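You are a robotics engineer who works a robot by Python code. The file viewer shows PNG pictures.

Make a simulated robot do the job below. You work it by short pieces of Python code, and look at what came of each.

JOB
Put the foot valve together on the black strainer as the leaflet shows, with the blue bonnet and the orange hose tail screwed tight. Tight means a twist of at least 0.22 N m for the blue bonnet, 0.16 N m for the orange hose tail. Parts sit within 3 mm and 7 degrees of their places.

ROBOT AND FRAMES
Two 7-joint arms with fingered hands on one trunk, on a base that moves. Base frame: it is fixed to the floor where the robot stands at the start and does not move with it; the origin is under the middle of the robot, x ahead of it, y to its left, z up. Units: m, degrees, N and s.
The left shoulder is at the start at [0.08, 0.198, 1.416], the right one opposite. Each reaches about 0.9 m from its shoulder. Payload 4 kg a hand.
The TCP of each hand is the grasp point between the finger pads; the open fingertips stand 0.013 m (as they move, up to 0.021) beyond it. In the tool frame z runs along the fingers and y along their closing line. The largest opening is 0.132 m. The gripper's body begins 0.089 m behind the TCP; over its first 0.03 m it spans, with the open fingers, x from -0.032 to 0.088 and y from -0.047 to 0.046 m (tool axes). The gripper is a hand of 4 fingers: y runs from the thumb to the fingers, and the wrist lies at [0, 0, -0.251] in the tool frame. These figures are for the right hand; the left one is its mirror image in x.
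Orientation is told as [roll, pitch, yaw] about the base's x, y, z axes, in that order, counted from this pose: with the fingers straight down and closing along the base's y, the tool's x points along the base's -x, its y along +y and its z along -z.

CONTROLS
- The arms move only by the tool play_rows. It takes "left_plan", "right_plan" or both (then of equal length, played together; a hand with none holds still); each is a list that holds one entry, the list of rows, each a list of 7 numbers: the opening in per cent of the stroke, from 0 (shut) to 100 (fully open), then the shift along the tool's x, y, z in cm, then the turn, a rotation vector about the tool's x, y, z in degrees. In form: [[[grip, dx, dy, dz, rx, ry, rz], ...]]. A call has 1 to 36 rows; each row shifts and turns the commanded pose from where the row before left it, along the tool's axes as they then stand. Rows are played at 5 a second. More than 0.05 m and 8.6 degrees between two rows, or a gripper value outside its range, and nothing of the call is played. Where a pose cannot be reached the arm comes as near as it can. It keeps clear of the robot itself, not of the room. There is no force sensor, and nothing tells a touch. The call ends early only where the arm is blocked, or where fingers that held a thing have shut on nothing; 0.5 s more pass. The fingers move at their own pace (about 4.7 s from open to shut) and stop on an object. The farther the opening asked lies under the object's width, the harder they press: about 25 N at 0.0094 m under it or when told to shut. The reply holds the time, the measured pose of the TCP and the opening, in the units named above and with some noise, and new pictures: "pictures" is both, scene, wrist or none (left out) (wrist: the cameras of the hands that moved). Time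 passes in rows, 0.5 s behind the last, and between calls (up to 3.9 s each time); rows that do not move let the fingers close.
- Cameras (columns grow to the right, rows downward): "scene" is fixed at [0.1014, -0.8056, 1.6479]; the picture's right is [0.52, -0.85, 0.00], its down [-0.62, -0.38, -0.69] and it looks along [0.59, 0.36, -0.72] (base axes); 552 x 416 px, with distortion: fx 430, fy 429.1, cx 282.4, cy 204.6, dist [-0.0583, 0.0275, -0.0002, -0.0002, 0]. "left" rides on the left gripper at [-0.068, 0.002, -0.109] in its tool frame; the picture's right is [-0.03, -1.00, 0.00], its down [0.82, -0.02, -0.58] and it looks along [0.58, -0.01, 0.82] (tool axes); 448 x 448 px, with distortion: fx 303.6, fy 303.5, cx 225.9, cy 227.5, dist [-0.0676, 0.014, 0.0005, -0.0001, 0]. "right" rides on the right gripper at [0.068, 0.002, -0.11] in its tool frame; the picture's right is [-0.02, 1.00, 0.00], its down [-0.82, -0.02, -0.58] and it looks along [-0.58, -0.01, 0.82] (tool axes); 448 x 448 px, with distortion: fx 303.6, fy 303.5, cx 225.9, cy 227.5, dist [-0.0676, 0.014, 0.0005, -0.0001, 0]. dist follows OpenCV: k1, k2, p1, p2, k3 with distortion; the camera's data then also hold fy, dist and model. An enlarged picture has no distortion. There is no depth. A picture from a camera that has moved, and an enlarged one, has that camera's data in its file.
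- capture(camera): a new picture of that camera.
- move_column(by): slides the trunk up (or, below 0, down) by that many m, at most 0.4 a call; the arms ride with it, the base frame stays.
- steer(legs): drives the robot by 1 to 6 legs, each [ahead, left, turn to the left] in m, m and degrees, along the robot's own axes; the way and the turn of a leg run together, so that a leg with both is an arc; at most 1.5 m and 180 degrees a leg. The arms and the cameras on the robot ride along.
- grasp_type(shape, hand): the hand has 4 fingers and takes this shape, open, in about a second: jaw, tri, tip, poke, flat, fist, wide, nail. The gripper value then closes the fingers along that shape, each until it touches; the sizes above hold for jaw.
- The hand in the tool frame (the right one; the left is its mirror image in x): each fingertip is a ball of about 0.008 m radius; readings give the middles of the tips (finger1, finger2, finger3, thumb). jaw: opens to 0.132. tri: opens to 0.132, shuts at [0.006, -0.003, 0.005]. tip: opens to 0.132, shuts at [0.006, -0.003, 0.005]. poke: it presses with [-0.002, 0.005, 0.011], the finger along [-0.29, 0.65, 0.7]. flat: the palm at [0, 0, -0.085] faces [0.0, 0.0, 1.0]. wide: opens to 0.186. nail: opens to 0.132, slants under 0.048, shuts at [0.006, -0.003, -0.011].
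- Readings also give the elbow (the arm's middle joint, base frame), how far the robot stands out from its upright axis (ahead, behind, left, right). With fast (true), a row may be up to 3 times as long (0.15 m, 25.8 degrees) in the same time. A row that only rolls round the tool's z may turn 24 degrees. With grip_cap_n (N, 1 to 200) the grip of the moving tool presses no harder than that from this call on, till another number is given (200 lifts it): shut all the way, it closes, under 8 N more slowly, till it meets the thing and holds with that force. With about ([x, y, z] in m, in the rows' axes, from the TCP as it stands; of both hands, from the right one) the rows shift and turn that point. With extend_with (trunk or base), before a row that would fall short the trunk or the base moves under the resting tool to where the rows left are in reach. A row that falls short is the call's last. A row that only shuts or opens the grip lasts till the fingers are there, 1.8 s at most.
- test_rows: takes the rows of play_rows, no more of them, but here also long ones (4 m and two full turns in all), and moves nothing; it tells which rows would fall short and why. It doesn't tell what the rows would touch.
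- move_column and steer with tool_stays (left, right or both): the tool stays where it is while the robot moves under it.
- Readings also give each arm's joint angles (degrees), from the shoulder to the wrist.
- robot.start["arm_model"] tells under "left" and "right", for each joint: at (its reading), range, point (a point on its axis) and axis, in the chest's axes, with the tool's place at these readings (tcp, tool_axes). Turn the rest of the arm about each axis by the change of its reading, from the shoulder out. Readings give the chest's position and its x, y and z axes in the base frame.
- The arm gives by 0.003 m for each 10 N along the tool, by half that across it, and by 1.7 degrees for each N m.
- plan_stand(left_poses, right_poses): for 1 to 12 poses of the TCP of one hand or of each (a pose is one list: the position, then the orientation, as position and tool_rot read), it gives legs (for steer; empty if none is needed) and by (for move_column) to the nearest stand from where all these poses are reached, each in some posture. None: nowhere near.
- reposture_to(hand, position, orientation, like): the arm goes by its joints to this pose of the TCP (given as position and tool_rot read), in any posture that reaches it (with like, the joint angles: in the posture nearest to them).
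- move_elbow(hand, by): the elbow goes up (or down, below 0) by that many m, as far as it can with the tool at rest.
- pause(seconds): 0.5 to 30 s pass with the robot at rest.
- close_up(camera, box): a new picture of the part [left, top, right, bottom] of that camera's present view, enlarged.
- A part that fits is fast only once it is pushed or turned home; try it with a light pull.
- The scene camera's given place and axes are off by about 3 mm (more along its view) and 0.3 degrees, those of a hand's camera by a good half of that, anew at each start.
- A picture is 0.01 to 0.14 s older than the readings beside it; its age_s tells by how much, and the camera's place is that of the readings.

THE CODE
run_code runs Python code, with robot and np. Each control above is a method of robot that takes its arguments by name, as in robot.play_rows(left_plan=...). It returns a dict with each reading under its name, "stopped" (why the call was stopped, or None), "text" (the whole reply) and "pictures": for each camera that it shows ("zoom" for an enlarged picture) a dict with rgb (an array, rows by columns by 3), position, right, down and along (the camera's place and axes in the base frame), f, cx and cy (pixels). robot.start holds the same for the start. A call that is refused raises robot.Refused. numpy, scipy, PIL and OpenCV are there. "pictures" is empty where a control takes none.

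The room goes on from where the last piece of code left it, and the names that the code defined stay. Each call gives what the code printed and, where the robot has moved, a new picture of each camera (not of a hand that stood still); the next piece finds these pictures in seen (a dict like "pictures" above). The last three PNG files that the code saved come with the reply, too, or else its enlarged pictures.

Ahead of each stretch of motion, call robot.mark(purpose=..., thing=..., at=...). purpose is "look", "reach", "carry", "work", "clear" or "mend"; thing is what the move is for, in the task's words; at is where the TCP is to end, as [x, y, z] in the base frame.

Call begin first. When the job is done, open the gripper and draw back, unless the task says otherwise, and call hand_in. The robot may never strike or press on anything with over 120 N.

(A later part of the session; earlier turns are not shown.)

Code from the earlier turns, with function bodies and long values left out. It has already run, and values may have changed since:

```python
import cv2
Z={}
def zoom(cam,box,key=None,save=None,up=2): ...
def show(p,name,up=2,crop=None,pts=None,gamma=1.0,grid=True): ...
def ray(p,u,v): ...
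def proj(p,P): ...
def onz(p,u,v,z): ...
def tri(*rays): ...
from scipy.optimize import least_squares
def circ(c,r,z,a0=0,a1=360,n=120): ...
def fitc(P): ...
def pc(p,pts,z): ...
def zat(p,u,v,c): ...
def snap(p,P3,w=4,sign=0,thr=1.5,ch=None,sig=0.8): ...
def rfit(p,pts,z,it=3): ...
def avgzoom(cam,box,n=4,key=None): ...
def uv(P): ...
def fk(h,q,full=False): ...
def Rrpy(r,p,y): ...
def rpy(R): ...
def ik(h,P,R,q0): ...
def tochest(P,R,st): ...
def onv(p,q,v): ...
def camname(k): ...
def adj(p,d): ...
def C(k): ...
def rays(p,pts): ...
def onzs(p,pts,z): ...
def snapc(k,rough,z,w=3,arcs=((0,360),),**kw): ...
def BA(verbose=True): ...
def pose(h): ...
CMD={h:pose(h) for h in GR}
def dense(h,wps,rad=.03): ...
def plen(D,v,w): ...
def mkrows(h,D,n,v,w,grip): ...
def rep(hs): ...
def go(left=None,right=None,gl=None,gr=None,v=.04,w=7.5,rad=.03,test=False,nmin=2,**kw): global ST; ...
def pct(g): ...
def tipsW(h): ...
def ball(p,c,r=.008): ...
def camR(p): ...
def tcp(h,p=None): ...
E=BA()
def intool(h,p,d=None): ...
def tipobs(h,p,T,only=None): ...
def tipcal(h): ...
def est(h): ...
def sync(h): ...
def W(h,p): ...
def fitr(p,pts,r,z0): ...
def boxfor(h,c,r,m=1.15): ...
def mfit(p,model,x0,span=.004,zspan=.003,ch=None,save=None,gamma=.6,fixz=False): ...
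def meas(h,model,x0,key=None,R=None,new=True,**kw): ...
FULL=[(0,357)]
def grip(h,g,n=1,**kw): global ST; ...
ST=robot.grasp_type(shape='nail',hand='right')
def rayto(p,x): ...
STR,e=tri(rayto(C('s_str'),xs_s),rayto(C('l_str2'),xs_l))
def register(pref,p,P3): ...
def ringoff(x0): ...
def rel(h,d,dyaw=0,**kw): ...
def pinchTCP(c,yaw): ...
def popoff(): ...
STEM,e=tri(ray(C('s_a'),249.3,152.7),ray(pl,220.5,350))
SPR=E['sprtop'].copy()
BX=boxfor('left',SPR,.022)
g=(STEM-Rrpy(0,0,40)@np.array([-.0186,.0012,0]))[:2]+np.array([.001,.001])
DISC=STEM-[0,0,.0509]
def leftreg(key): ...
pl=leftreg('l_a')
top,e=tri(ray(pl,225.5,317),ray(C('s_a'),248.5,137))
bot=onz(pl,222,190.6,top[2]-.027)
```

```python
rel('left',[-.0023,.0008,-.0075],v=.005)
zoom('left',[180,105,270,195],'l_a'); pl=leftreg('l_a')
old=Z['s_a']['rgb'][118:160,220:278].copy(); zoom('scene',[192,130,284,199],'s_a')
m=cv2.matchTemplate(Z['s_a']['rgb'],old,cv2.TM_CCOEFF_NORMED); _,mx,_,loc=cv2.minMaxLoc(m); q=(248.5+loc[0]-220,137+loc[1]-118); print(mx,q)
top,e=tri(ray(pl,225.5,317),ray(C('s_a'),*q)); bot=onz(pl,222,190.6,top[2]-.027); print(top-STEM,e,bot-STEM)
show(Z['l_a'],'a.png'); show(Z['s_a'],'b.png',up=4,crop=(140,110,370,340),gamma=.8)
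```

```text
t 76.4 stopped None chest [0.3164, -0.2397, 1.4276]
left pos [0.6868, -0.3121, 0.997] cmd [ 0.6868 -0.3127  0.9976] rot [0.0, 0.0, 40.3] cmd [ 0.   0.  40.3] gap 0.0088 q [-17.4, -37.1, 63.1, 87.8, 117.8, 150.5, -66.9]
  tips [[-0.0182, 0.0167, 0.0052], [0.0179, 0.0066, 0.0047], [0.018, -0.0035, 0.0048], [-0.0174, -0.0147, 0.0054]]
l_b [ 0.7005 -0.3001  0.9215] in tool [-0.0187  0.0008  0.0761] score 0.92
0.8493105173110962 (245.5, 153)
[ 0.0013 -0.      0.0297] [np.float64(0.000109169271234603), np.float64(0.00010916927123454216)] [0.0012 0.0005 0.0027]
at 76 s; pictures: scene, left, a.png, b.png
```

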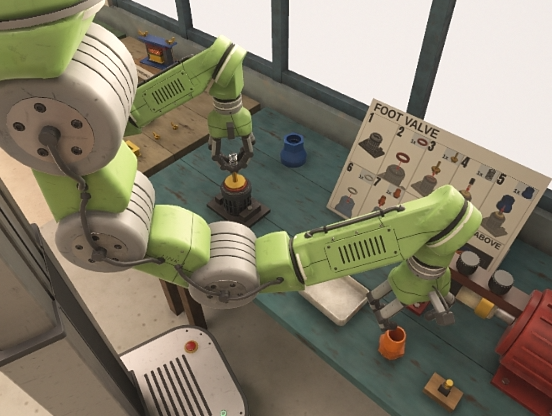

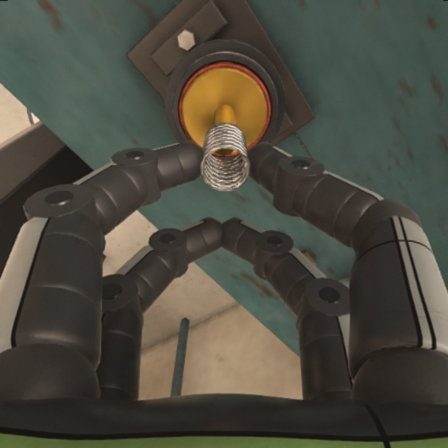

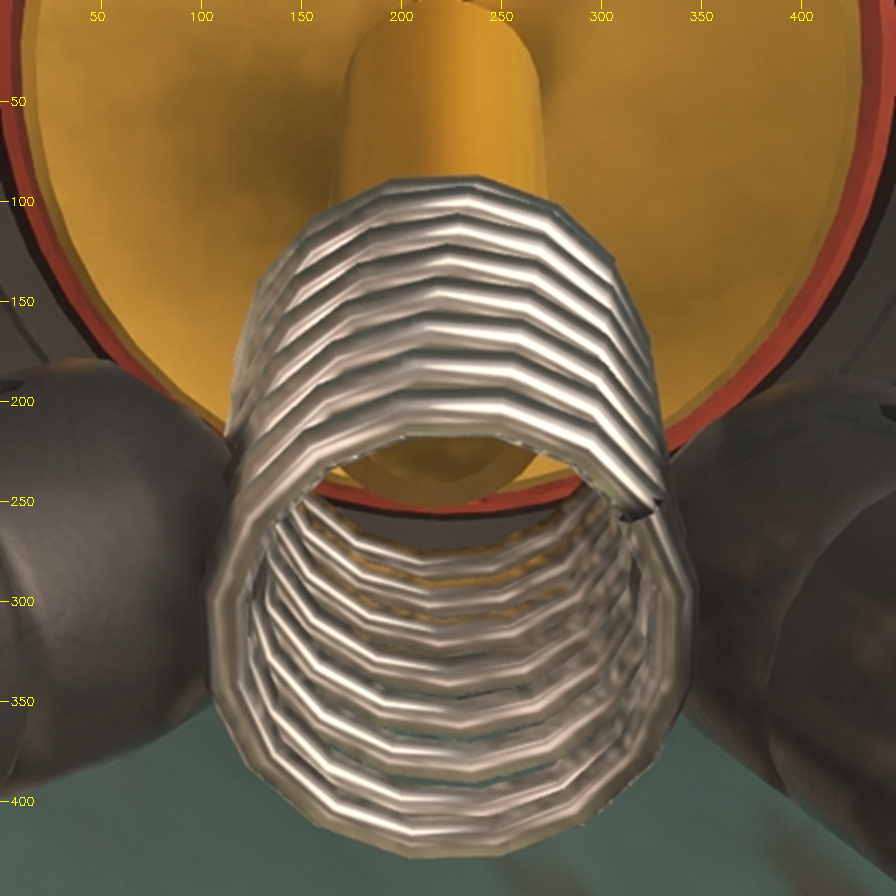

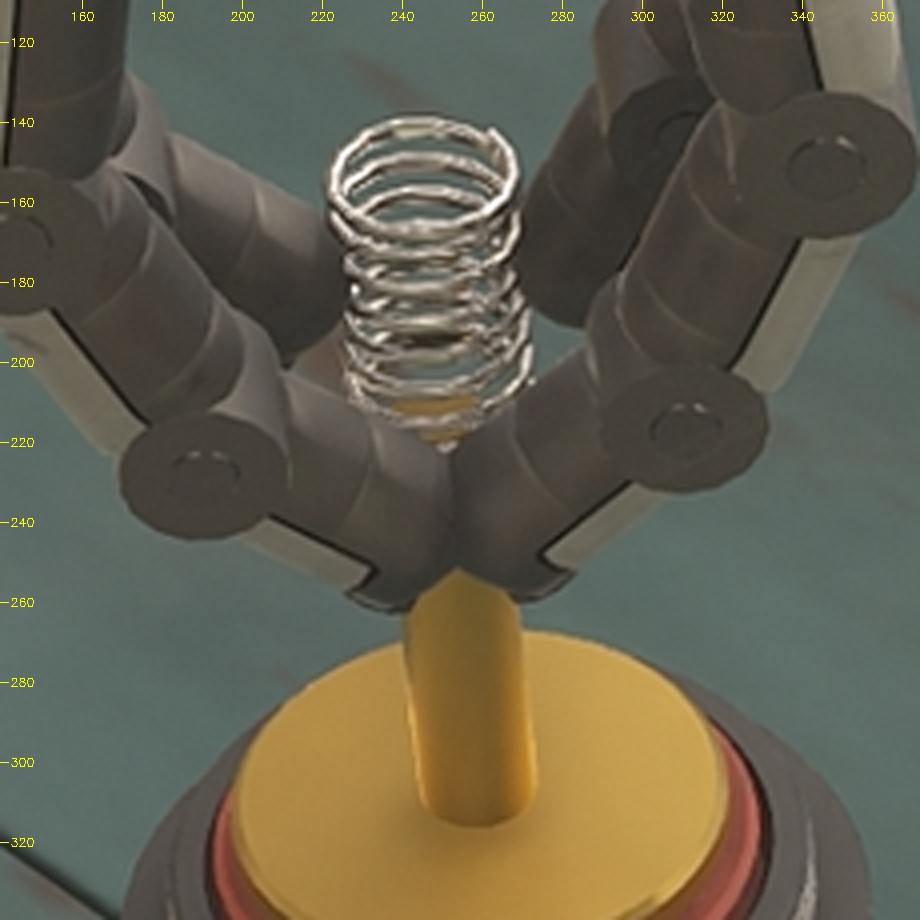

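```python
P,R=CMD['left']; e=rpy(R)
go(left=[[*(P+[-.0008,-.0003,-.002]),*e],[*(P+[-.0008,-.0003,-.024]),*e]],v=.005,rad=.002)
zoom('left',[180,105,270,195],'l_a'); pl=leftreg('l_a'); zoom('scene',[192,130,284,199],'s_a')
show(Z['l_a'],'a.png'); show(Z['s_a'],'b.png',up=4,crop=(140,140,370,370),gamma=.8)
```

```text
t 78.3 stopped None chest [0.3163, -0.2397, 1.4276]
left pos [0.6875, -0.3133, 0.9741] cmd [ 0.686  -0.313   0.9736] rot [0.0, 0.0, 40.3] cmd [ 0.   0.  40.3] gap 0.0088 q [-17.5, -34.3, 56.4, 89.5, 121.9, 145.4, -62.6]
  tips [[-0.0182, 0.0167, 0.0052], [0.0179, 0.0066, 0.0047], [0.018, -0.0035, 0.0048], [-0.0174, -0.0147, 0.0054]]
l_b [ 0.7    -0.2994  0.9215] in tool [-0.0195  0.0014  0.0521] score 0.77
at 78 s; pictures: scene, left, a.png, b.png
```

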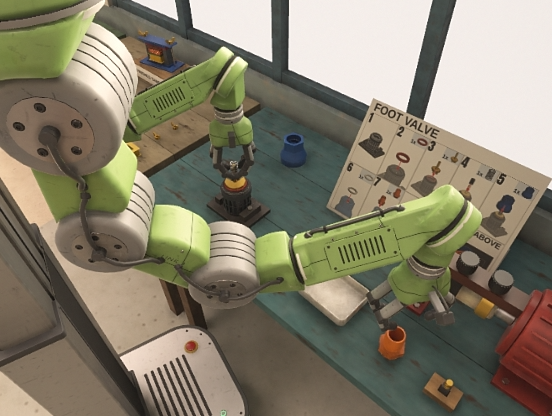

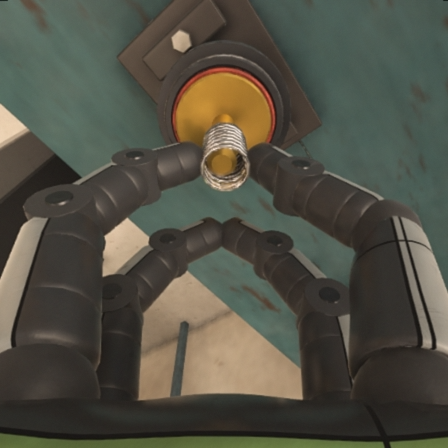

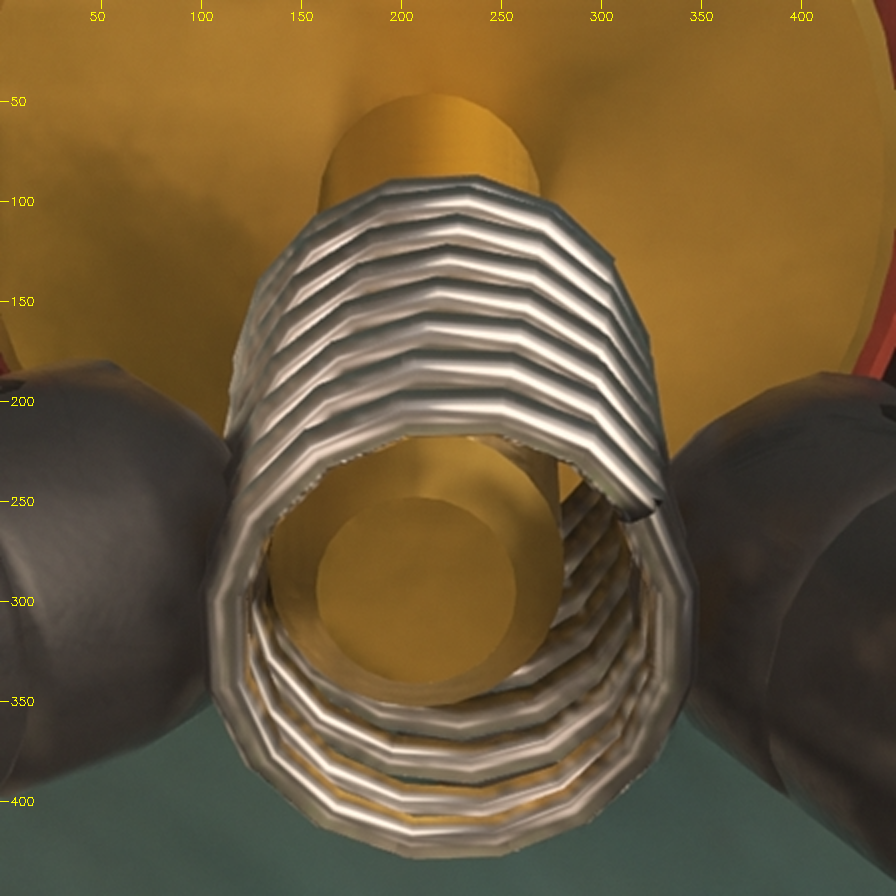

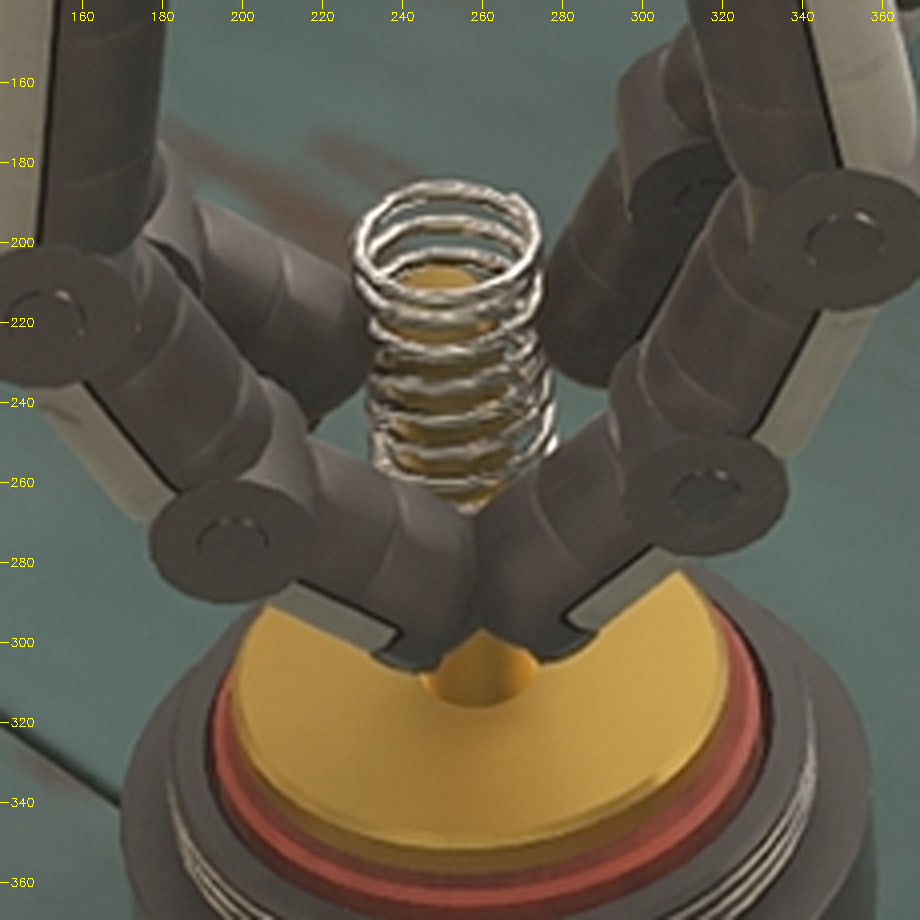

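```python
P,R=CMD['left']; e=rpy(R)
go(left=[[*(P+[-.0005,.0005,-.004]),*e],[*(P+[-.0005,.0005,-.0262]),*e]],v=.006,rad=.002)
robot.mark(purpose='clear',thing='spring',at=[.686,-.313,1.005])
grip('left',pct(.04))
zoom('left',[150,60,300,220],'l_a'); zoom('scene',[192,130,284,199],'s_a')
show(Z['l_a'],'a.png'); show(Z['s_a'],'b.png',up=4,crop=(140,170,370,400),gamma=.8)
BON=np.mean([E['bh%d'%i] for i in range(6)],0); print(BON,[np.degrees(np.arctan2(*(E['bh%d'%i]-BON)[1::-1])).round(1) for i in range(6)])
sync('left'); P=CMD['left'][0]
args=dict(left=[[P[0],P[1],1.012,40],[.77,-.315,1.005,55],[*BON[:2],.965,123],[*BON[:2],.92,123]],gl=pct(.06),v=.03,rad=.022)
go(**args,test=True)
```

```text
t 80.1 stopped None chest [0.3163, -0.2397, 1.4276]
left pos [0.6865, -0.3123, 0.9469] cmd [ 0.6855 -0.3125  0.9474] rot [0.0, 0.0, 40.3] cmd [ 0.   0.  40.3] gap 0.0088 q [-17.7, -31.9, 49.7, 90.6, 126.9, 138.9, -57.5]
  tips [[-0.0182, 0.0167, 0.0052], [0.0179, 0.0066, 0.0047], [0.018, -0.0035, 0.0048], [-0.0174, -0.0147, 0.0054]]
t 81.5 stopped None chest [0.3162, -0.2397, 1.4276]
left pos [0.6865, -0.3122, 0.9472] cmd [ 0.6855 -0.3125  0.9474] rot [0.0, 0.0, 40.3] cmd [ 0.   0.  40.3] gap 0.0409 q [-17.7, -32.0, 49.7, 90.7, 126.8, 138.9, -57.5]
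  tips [[-0.0178, 0.0292, 0.0052], [0.0184, 0.0282, 0.0055], [0.0174, -0.028, 0.0066], [-0.0186, -0.0282, 0.005]]
[ 0.9524 -0.3207  0.8927] [np.float64(32.8), np.float64(-27.0), np.float64(-87.2), np.float64(-147.2), np.float64(152.7), np.float64(92.8)]
18 every row is in reach
left fingertips at the last pose, as now bent (base frame): [[0.919, -0.322, 0.914], [0.94, -0.352, 0.914], [0.987, -0.321, 0.913], [0.967, -0.291, 0.914]]
at 82 s; pictures: scene, left, a.png, b.png
```

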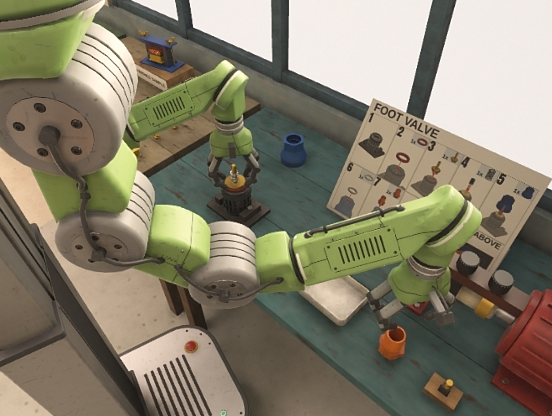

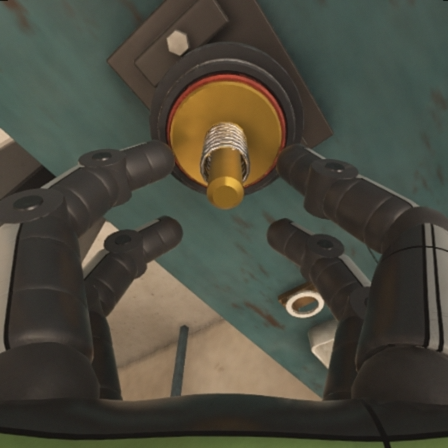

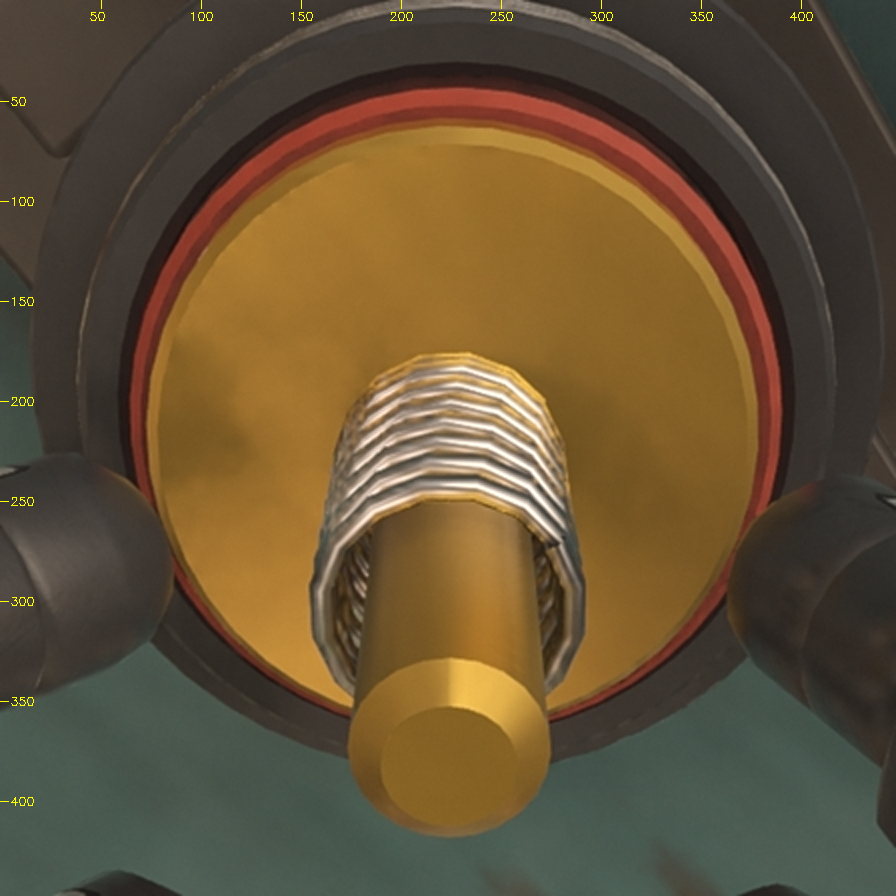

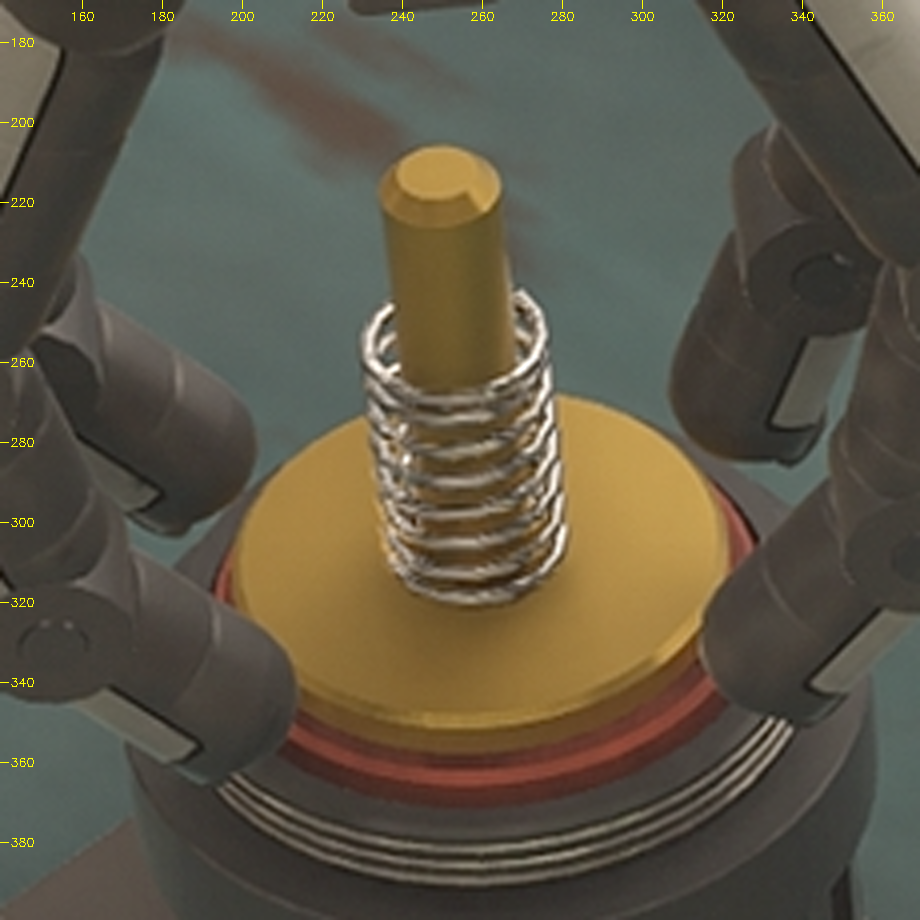

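```python
robot.mark(purpose='reach',thing='blue bonnet',at=[float(BON[0]),float(BON[1]),.885])
go(**args); print(est('left')[0]); sync('left')
zoom('scene',[192,130,284,199],'s_spr'); zoom('scene',[192,165,284,234],'s_spr2')
zoom('left',boxfor('left',BON,.043),'l_t'); p=W('left',Z['l_t'])
def hexpts(c,r,a0,z): a=np.radians(a0+60*np.arange(6)); return np.c_[c[0]+r*np.cos(a),c[1]+r*np.sin(a),np.full(6,z)]
show(Z['l_t'],'a.png',gamma=.7,pts=proj(p,hexpts(BON,.031,32.8,BON[2])))
pb=C('l_bon'); print('bore',pc(pb,[(78,245),(150,174),(265,295),(195,362),(110,325),(235,222)],BON[2]))
for z in [.872,.875,.878,.881]: print(z,'ledge',pc(pb,[(107,235),(125,183),(140,312),(215,345)],z),'hub',pc(pb,[(179,245),(200,222),(235,258),(215,282)],z-.007))
```

```text
t 85.5 stopped None chest [0.317, -0.2402, 1.4233]
left pos [0.9552, -0.3217, 0.9211] cmd [ 0.9524 -0.3207  0.92  ] rot [0.3, 0.1, 122.9] cmd [  0.   0. 123.] gap 0.0596 q [3.0, 27.7, 14.3, 54.3, 140.1, 118.7, 17.3]
  tips [[-0.0187, 0.0384, 0.0043], [0.017, 0.0369, 0.0048], [0.0183, -0.038, 0.0048], [-0.0177, -0.0381, 0.0044]]
[ 0.9546 -0.3217  0.9203]
bore (array([ 0.9524, -0.3205]), np.float64(0.021540574571492586))
0.872 ledge (array([ 0.9523, -0.316 ]), np.float64(0.02109717243020662)) hub (array([ 0.9523, -0.317 ]), np.float64(0.007118552340667256))
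0.875 ledge (array([ 0.9523, -0.3176]), np.float64(0.02090801768916872)) hub (array([ 0.9523, -0.3185]), np.float64(0.007056036110220159))
0.878 ledge (array([ 0.9523, -0.3192]), np.float64(0.020718862948185462)) hub (array([ 0.9523, -0.3201]), np.float64(0.006993519879769959))
0.881 ledge (array([ 0.9523, -0.3208]), np.float64(0.020529708207146148)) hub (array([ 0.9523, -0.3217]), np.float64(0.006931003649247494))
at 86 s; pictures: scene, left, a.png
```

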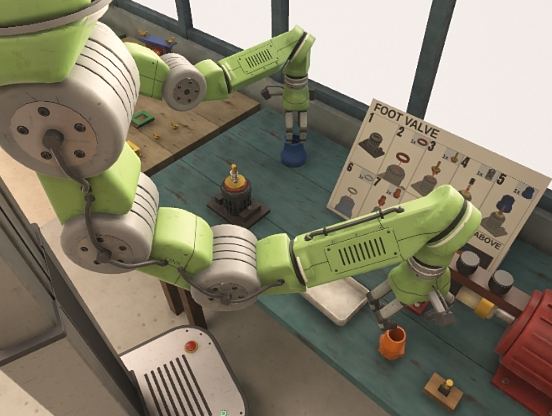

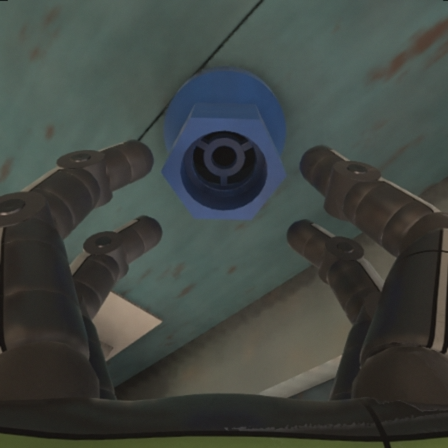

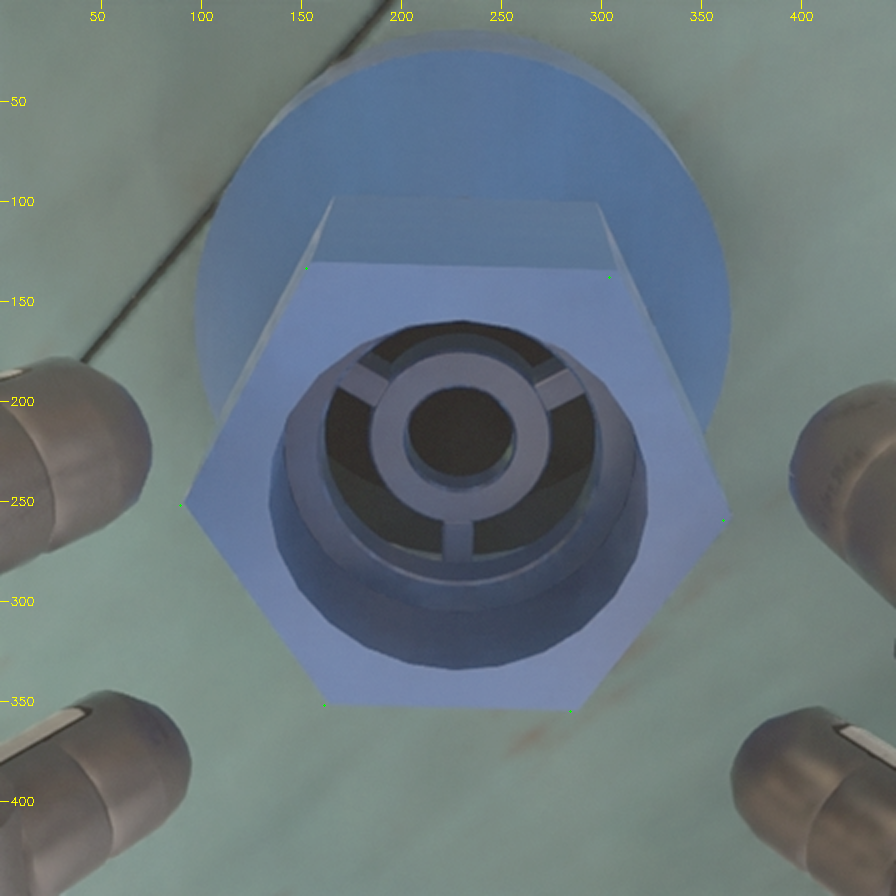

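```python
def hexfit(p,q,c,r,a0):
    q=np.array(q,float); u=proj(p,hexpts(c,r,a0,c[2])); idx=[np.argmin(np.linalg.norm(u-k,axis=1)) for k in q]
    s=least_squares(lambda x:(proj(p,hexpts(x,r,x[3]*1000,x[2]))[idx]-q).ravel(),np.r_[c,a0/1000],x_scale=1e-3); print('hex',s.x[:3],s.x[3]*1000,s.fun.std()); return s.x[:3],s.x[3]*1000
xb,a=hexfit(p,[(152,130.5),(308,135),(364,257),(288,354),(162,352),(91.5,249.5)],BON,.031,32.8)
MB=[(.0215,0,FULL,1)]
meas('left',MB,xb,new=False,ch=[0,0,1])
go(left=[[xb[0]+.0005,xb[1],xb[2]-.007,123]],gl=pct(.054),v=.012)
xb=meas('left',MB,xb,ch=[0,0,1],R=.045,save='a.png')
```

```text
hex [ 0.9521 -0.3196  0.8939] 32.93535965030472 0.9419393550699527
l_t [ 0.9527 -0.32    0.8926] in tool [-0.0024  0.0005  0.0277] score 0.95
t 87.2 stopped None chest [0.3171, -0.2403, 1.4233]
left pos [0.9525, -0.3184, 0.8876] cmd [ 0.9526 -0.3196  0.8869] rot [-0.3, 0.0, 122.8] cmd [  0.   0. 123.] gap 0.0543 q [2.9, 28.9, 10.2, 52.0, 143.9, 110.7, 21.7]
  tips [[-0.0182, 0.0349, 0.0055], [0.0178, 0.034, 0.0049], [0.0181, -0.035, 0.0053], [-0.0176, -0.0352, 0.0044]]
l_t [ 0.9537 -0.32    0.8935] in tool [ 0.0009 -0.0007 -0.0067] score 0.96
at 87 s; pictures: scene, left, a.png
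```

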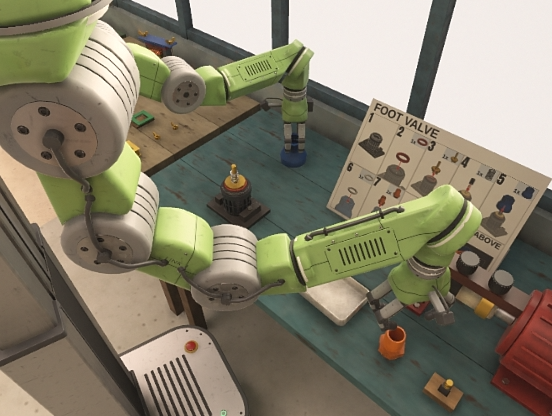

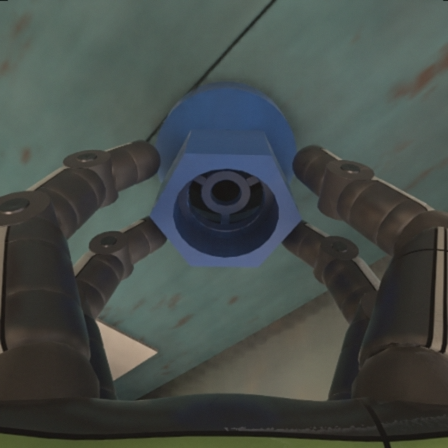

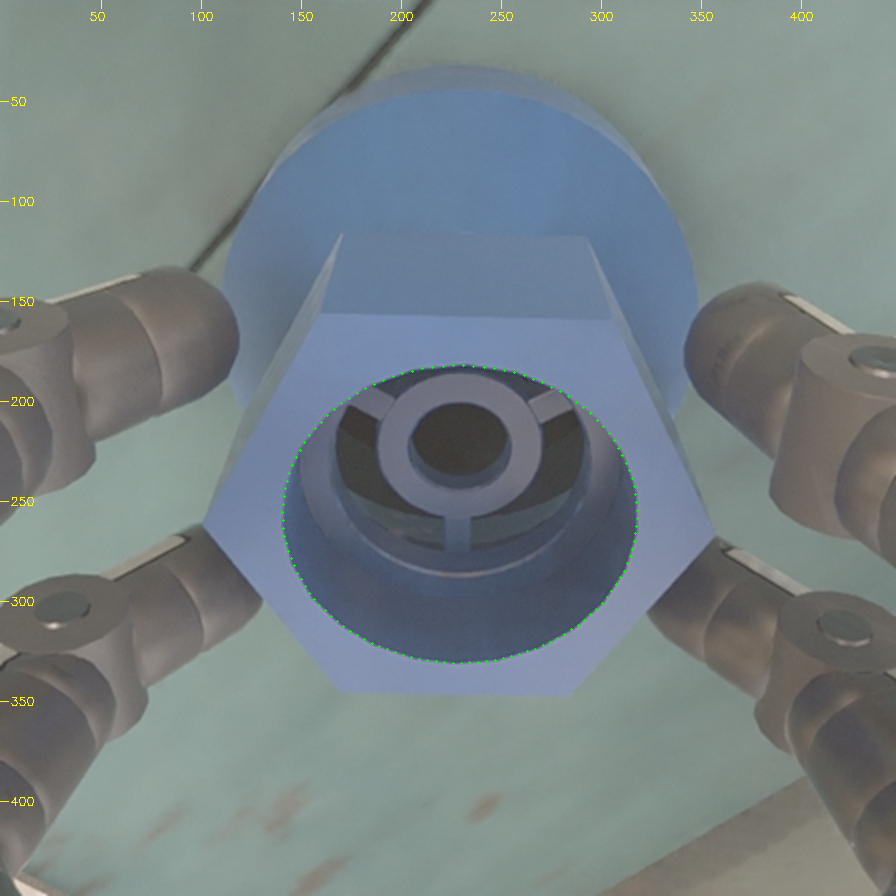

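```python
rel('left',[.001,-.0004,0],g=lambda t:pct(.051) if t<.4 else 0,nmin=4,grip_cap_n=15)
xb=meas('left',MB,xb,ch=[0,0,1],R=.045,save='a.png')
P=CMD['left'][0]
for y in (243,):
    go(left=[[P[0],P[1],.93,125],[.82,-.31,1.05,190],[*STR[:2],1.052,y],[*STR[:2],1.045,y]],v=.018,w=6,test=True)
```

```text
t 89.6 stopped None chest [0.3174, -0.2403, 1.4232]
left pos [0.9523, -0.3188, 0.8873] cmd [ 0.9536 -0.32    0.8869] rot [-0.2, 0.1, 122.8] cmd [  0.   0. 123.] gap 0.0396 q [2.8, 28.8, 10.2, 52.1, 143.9, 110.7, 21.7]
  tips [[-0.0179, 0.0261, 0.0049], [0.0182, 0.0256, 0.0043], [0.0174, -0.027, 0.0049], [-0.0195, -0.0269, 0.0056]]
l_t [ 0.9548 -0.32    0.8947] in tool [ 0.0006 -0.001  -0.0078] score 0.96
25 every row is in reach
left fingertips at the last pose, as now bent (base frame): [[0.715, -0.328, 1.039], [0.731, -0.296, 1.039], [0.684, -0.272, 1.039], [0.667, -0.305, 1.039]]
at 90 s; pictures: scene, left, a.png
```

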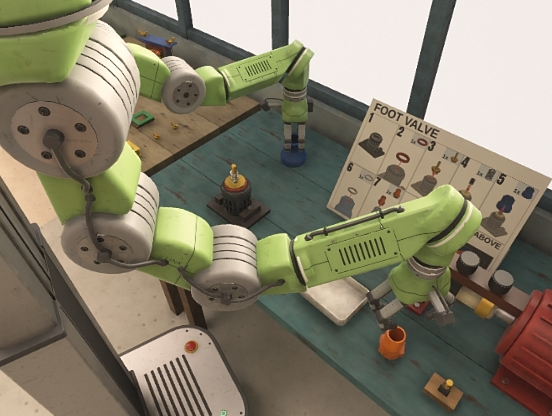

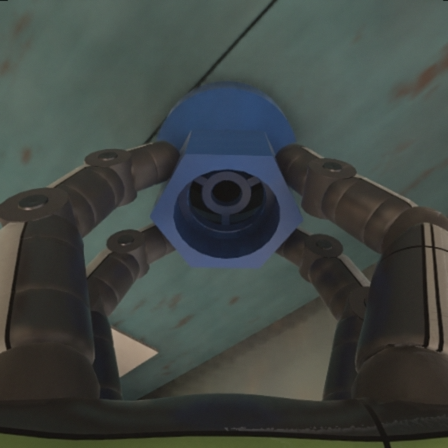

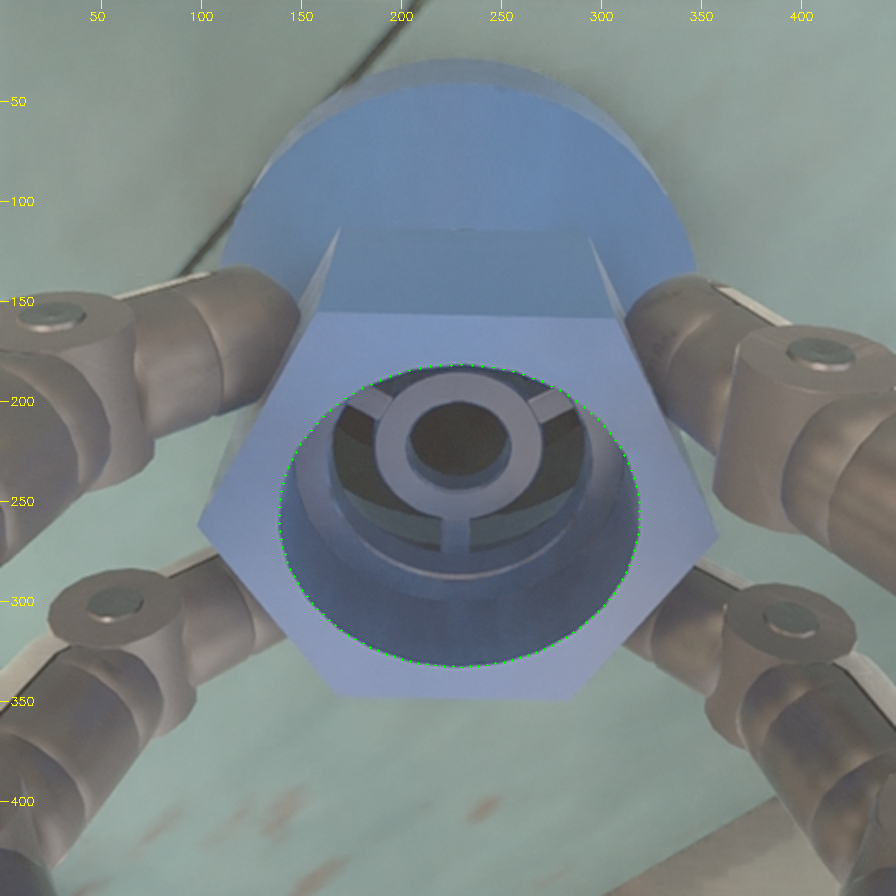

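```python
robot.mark(purpose='carry',thing='blue bonnet',at=[float(STR[0]),float(STR[1]),.98])
sync('left'); P=CMD['left'][0]
g=(STR-Rrpy(0,0,243)@np.array([.0006,-.001,0]))[:2]
go(left=[[P[0],P[1],.93,125],[.82,-.31,1.052,190],[*g,1.055,243]],v=.018,w=6)
if not ST['stopped']:
    print(est('left')[0],rpy(est('left')[1]))
    xb=meas('left',MB,CMD['left'][0]+[0,0,.0075],ch=[0,0,1],R=.045,save='a.png')
    if np.linalg.norm(est('left')[0]-CMD['left'][0])<.006 and np.linalg.norm(xb-CMD['left'][0]-[0,0,.0075])<.003:
        go(left=[[*g,1.002,243]],v=.012); print(est('left')[0],rpy(est('left')[1])); sync('left')
        xb=meas('left',MB,CMD['left'][0]+[0,0,.0075],ch=[0,0,1],R=.045,save='a.png',key='l_a')
    zoom('left',[130,0,320,170],'l_b'); show(Z['l_b'],'b.png',gamma=.6)
    zoom('scene',[192,145,284,214],'s_a'); show(Z['s_a'],'c.png',gamma=.6)
```

```text
t 95.6 stopped None chest [0.3145, -0.239, 1.424]
left pos [0.7034, -0.3034, 1.0544] cmd [ 0.7021 -0.3018  1.055 ] rot [-0.3, -0.1, -116.7] cmd [   0.    0. -117.] gap 0.039 q [-13.9, -44.3, 83.7, 78.5, 106.2, 163.7, 120.9]
  tips [[-0.0179, 0.0261, 0.0049], [0.0178, 0.025, 0.0053], [0.0174, -0.027, 0.0049], [-0.0177, -0.027, 0.0032]]
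[ 0.703  -0.3036  1.0546] [  -0.3589   -0.1603 -116.7628]
l_t [ 0.7015 -0.3007  1.0628] in tool [ 0.0008 -0.001  -0.0078] score 0.91
t 97.6 stopped None chest [0.3153, -0.2395, 1.42]
left pos [0.703, -0.3032, 1.0025] cmd [ 0.7021 -0.3018  1.002 ] rot [-0.2, -0.1, -116.7] cmd [   0.    0. -117.] gap 0.039 q [-13.8, -41.4, 72.6, 81.3, 120.2, 147.8, 134.7]
  tips [[-0.0179, 0.0261, 0.0049], [0.0178, 0.025, 0.0053], [0.0174, -0.027, 0.0049], [-0.0177, -0.027, 0.0032]]
[ 0.7029 -0.3035  1.0018] [  -0.2466   -0.1389 -116.8045]
l_a [ 0.7024 -0.3024  1.0097] in tool [ 0.0008 -0.0011 -0.0079] score 0.92
at 98 s; pictures: scene, left, a.png, b.png, c.png
```

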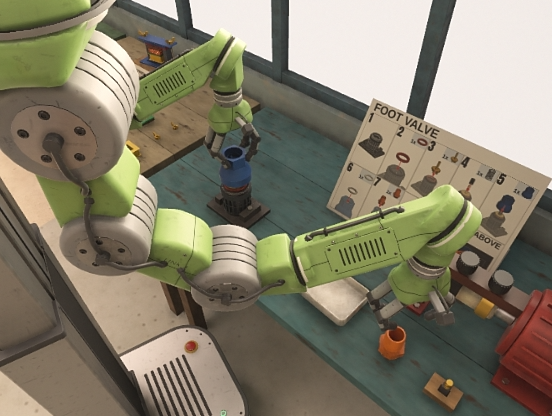

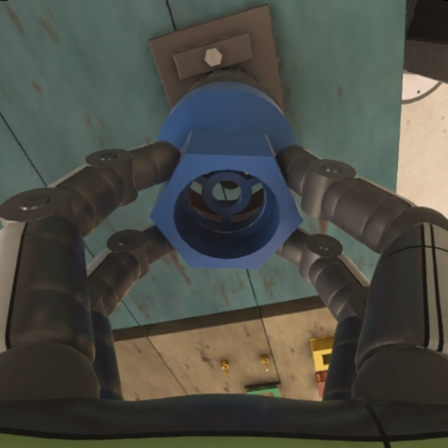

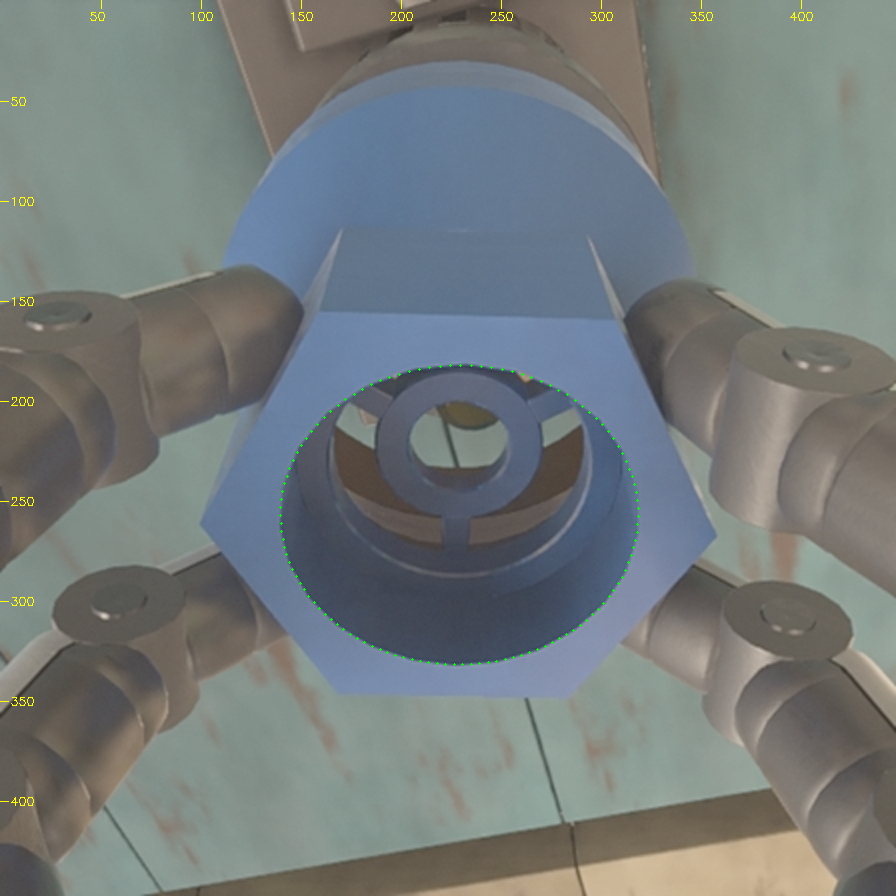

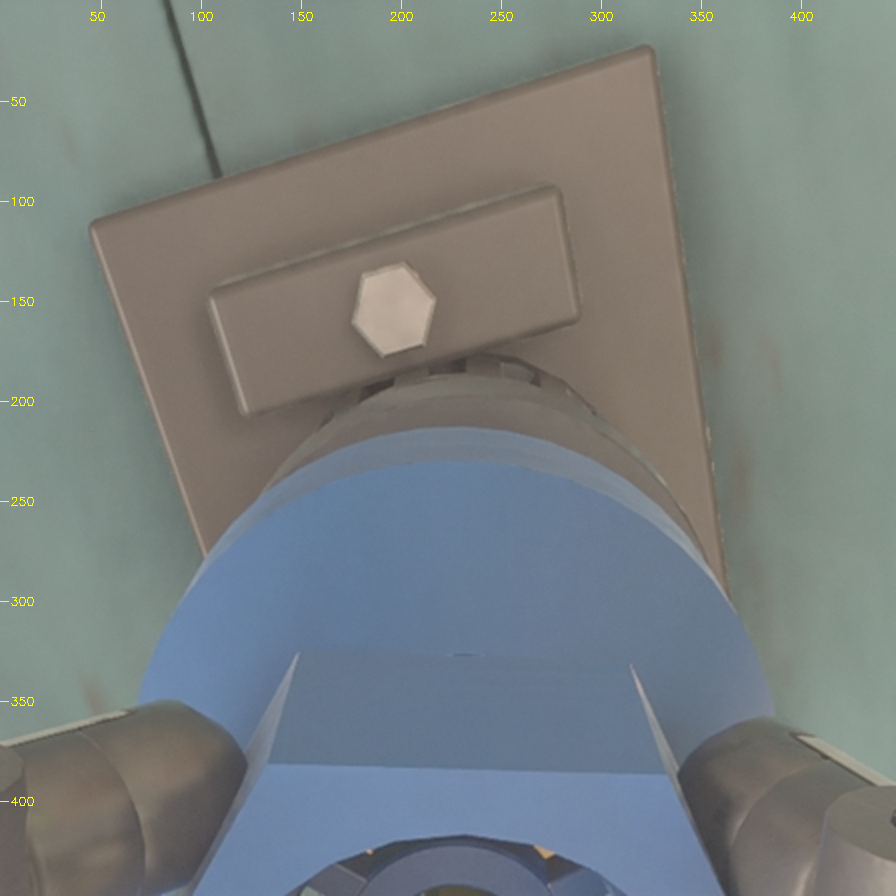

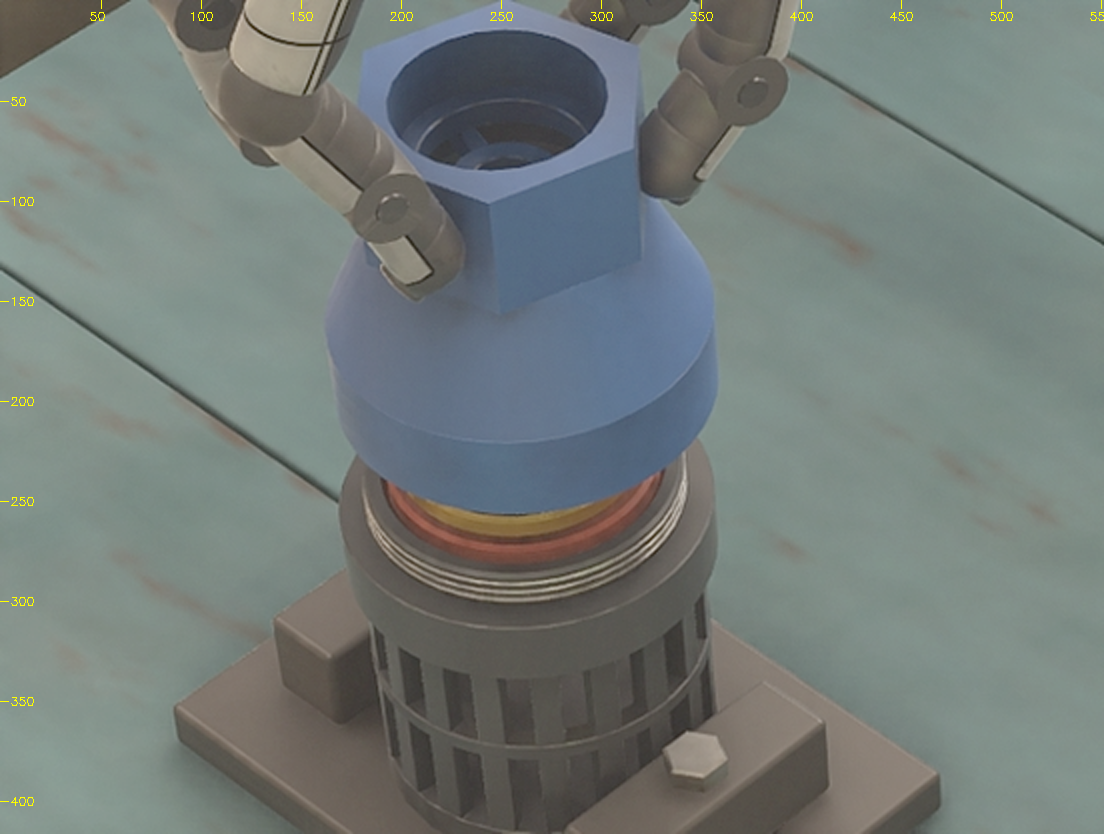

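```python
def bonoff(save=True):
    xb=meas('left',MB,CMD['left'][0]+[0,0,.0078],ch=[0,0,1],R=.03,key='l_a')
    zoom('left',[130,0,320,170],'l_b')
    xs=meas('left',[(.039,-.0083,[(-35,35)],0)],STR,fixz=True,key='l_b',new=False,span=.0025,ch=[-1,2,0])
    zoom('scene',[192,145,284,214],'s_a'); ps=C('s_a')
    t,s1=mfit(ps,MB,xb,fixz=True,ch=[0,0,1]); b,s2=mfit(ps,[(.0389,0,[(-80,80)],-1)],xb-[0,0,.0732],fixz=True,ch=[-1,0,1.3],save='c.png')
    pl=W('left',Z['l_b'])
    print('left: top-STR',xb-STR,'str',xs-STR,'rel',xb-xs,'| scene top',t-STR,s1,'bottom',b-STR,s2)
    X,e=tri((pl['position']+STR-xs,rayto(pl,xb)[1]),rayto(ps,t)); print('tri',X-STR,e)
    show(pl,'b.png',gamma=.6,pts=np.vstack([proj(pl,circ(xs,.039,xs[2]-.0083)),proj(pl,E['bolt1']+STR-E['rim'][:3]+xs-STR+[0,0,.0007]),proj(pl,circ(xb,.0389,xb[2]-.0732))]))
    pa=W('left',Z['l_a']); show(pa,'a.png',gamma=.6,pts=np.vstack([proj(pa,circ(STEM+xs-STR,.004,STEM[2],n=30)),proj(pa,circ(xb,.007,xb[2]-.0213,n=40))]))
    return xb,xs
xb,xs=bonoff()
```

```text
l_a [ 0.7023 -0.3024  1.0099] in tool [ 0.0007 -0.0011 -0.008 ] score 0.90
l_b [ 0.7039 -0.2983  0.9112] in tool [ 0.0053 -0.0011  0.0907] score 0.64
left: top-STR [ 0.0008 -0.0016  0.0987] str [0.0024 0.0025 0.    ] rel [-0.0016 -0.0041  0.0987] | scene top [ 0.001  -0.0025  0.0987] 0.9762811512415717 bottom [ 0.0008 -0.003   0.0255] 0.8742360633895961
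tri [-0.0027 -0.006   0.1025] [np.float64(0.0004046644323309093), np.float64(0.0004046644323308525)]
at 98 s; pictures: c.png, b.png, a.png
```

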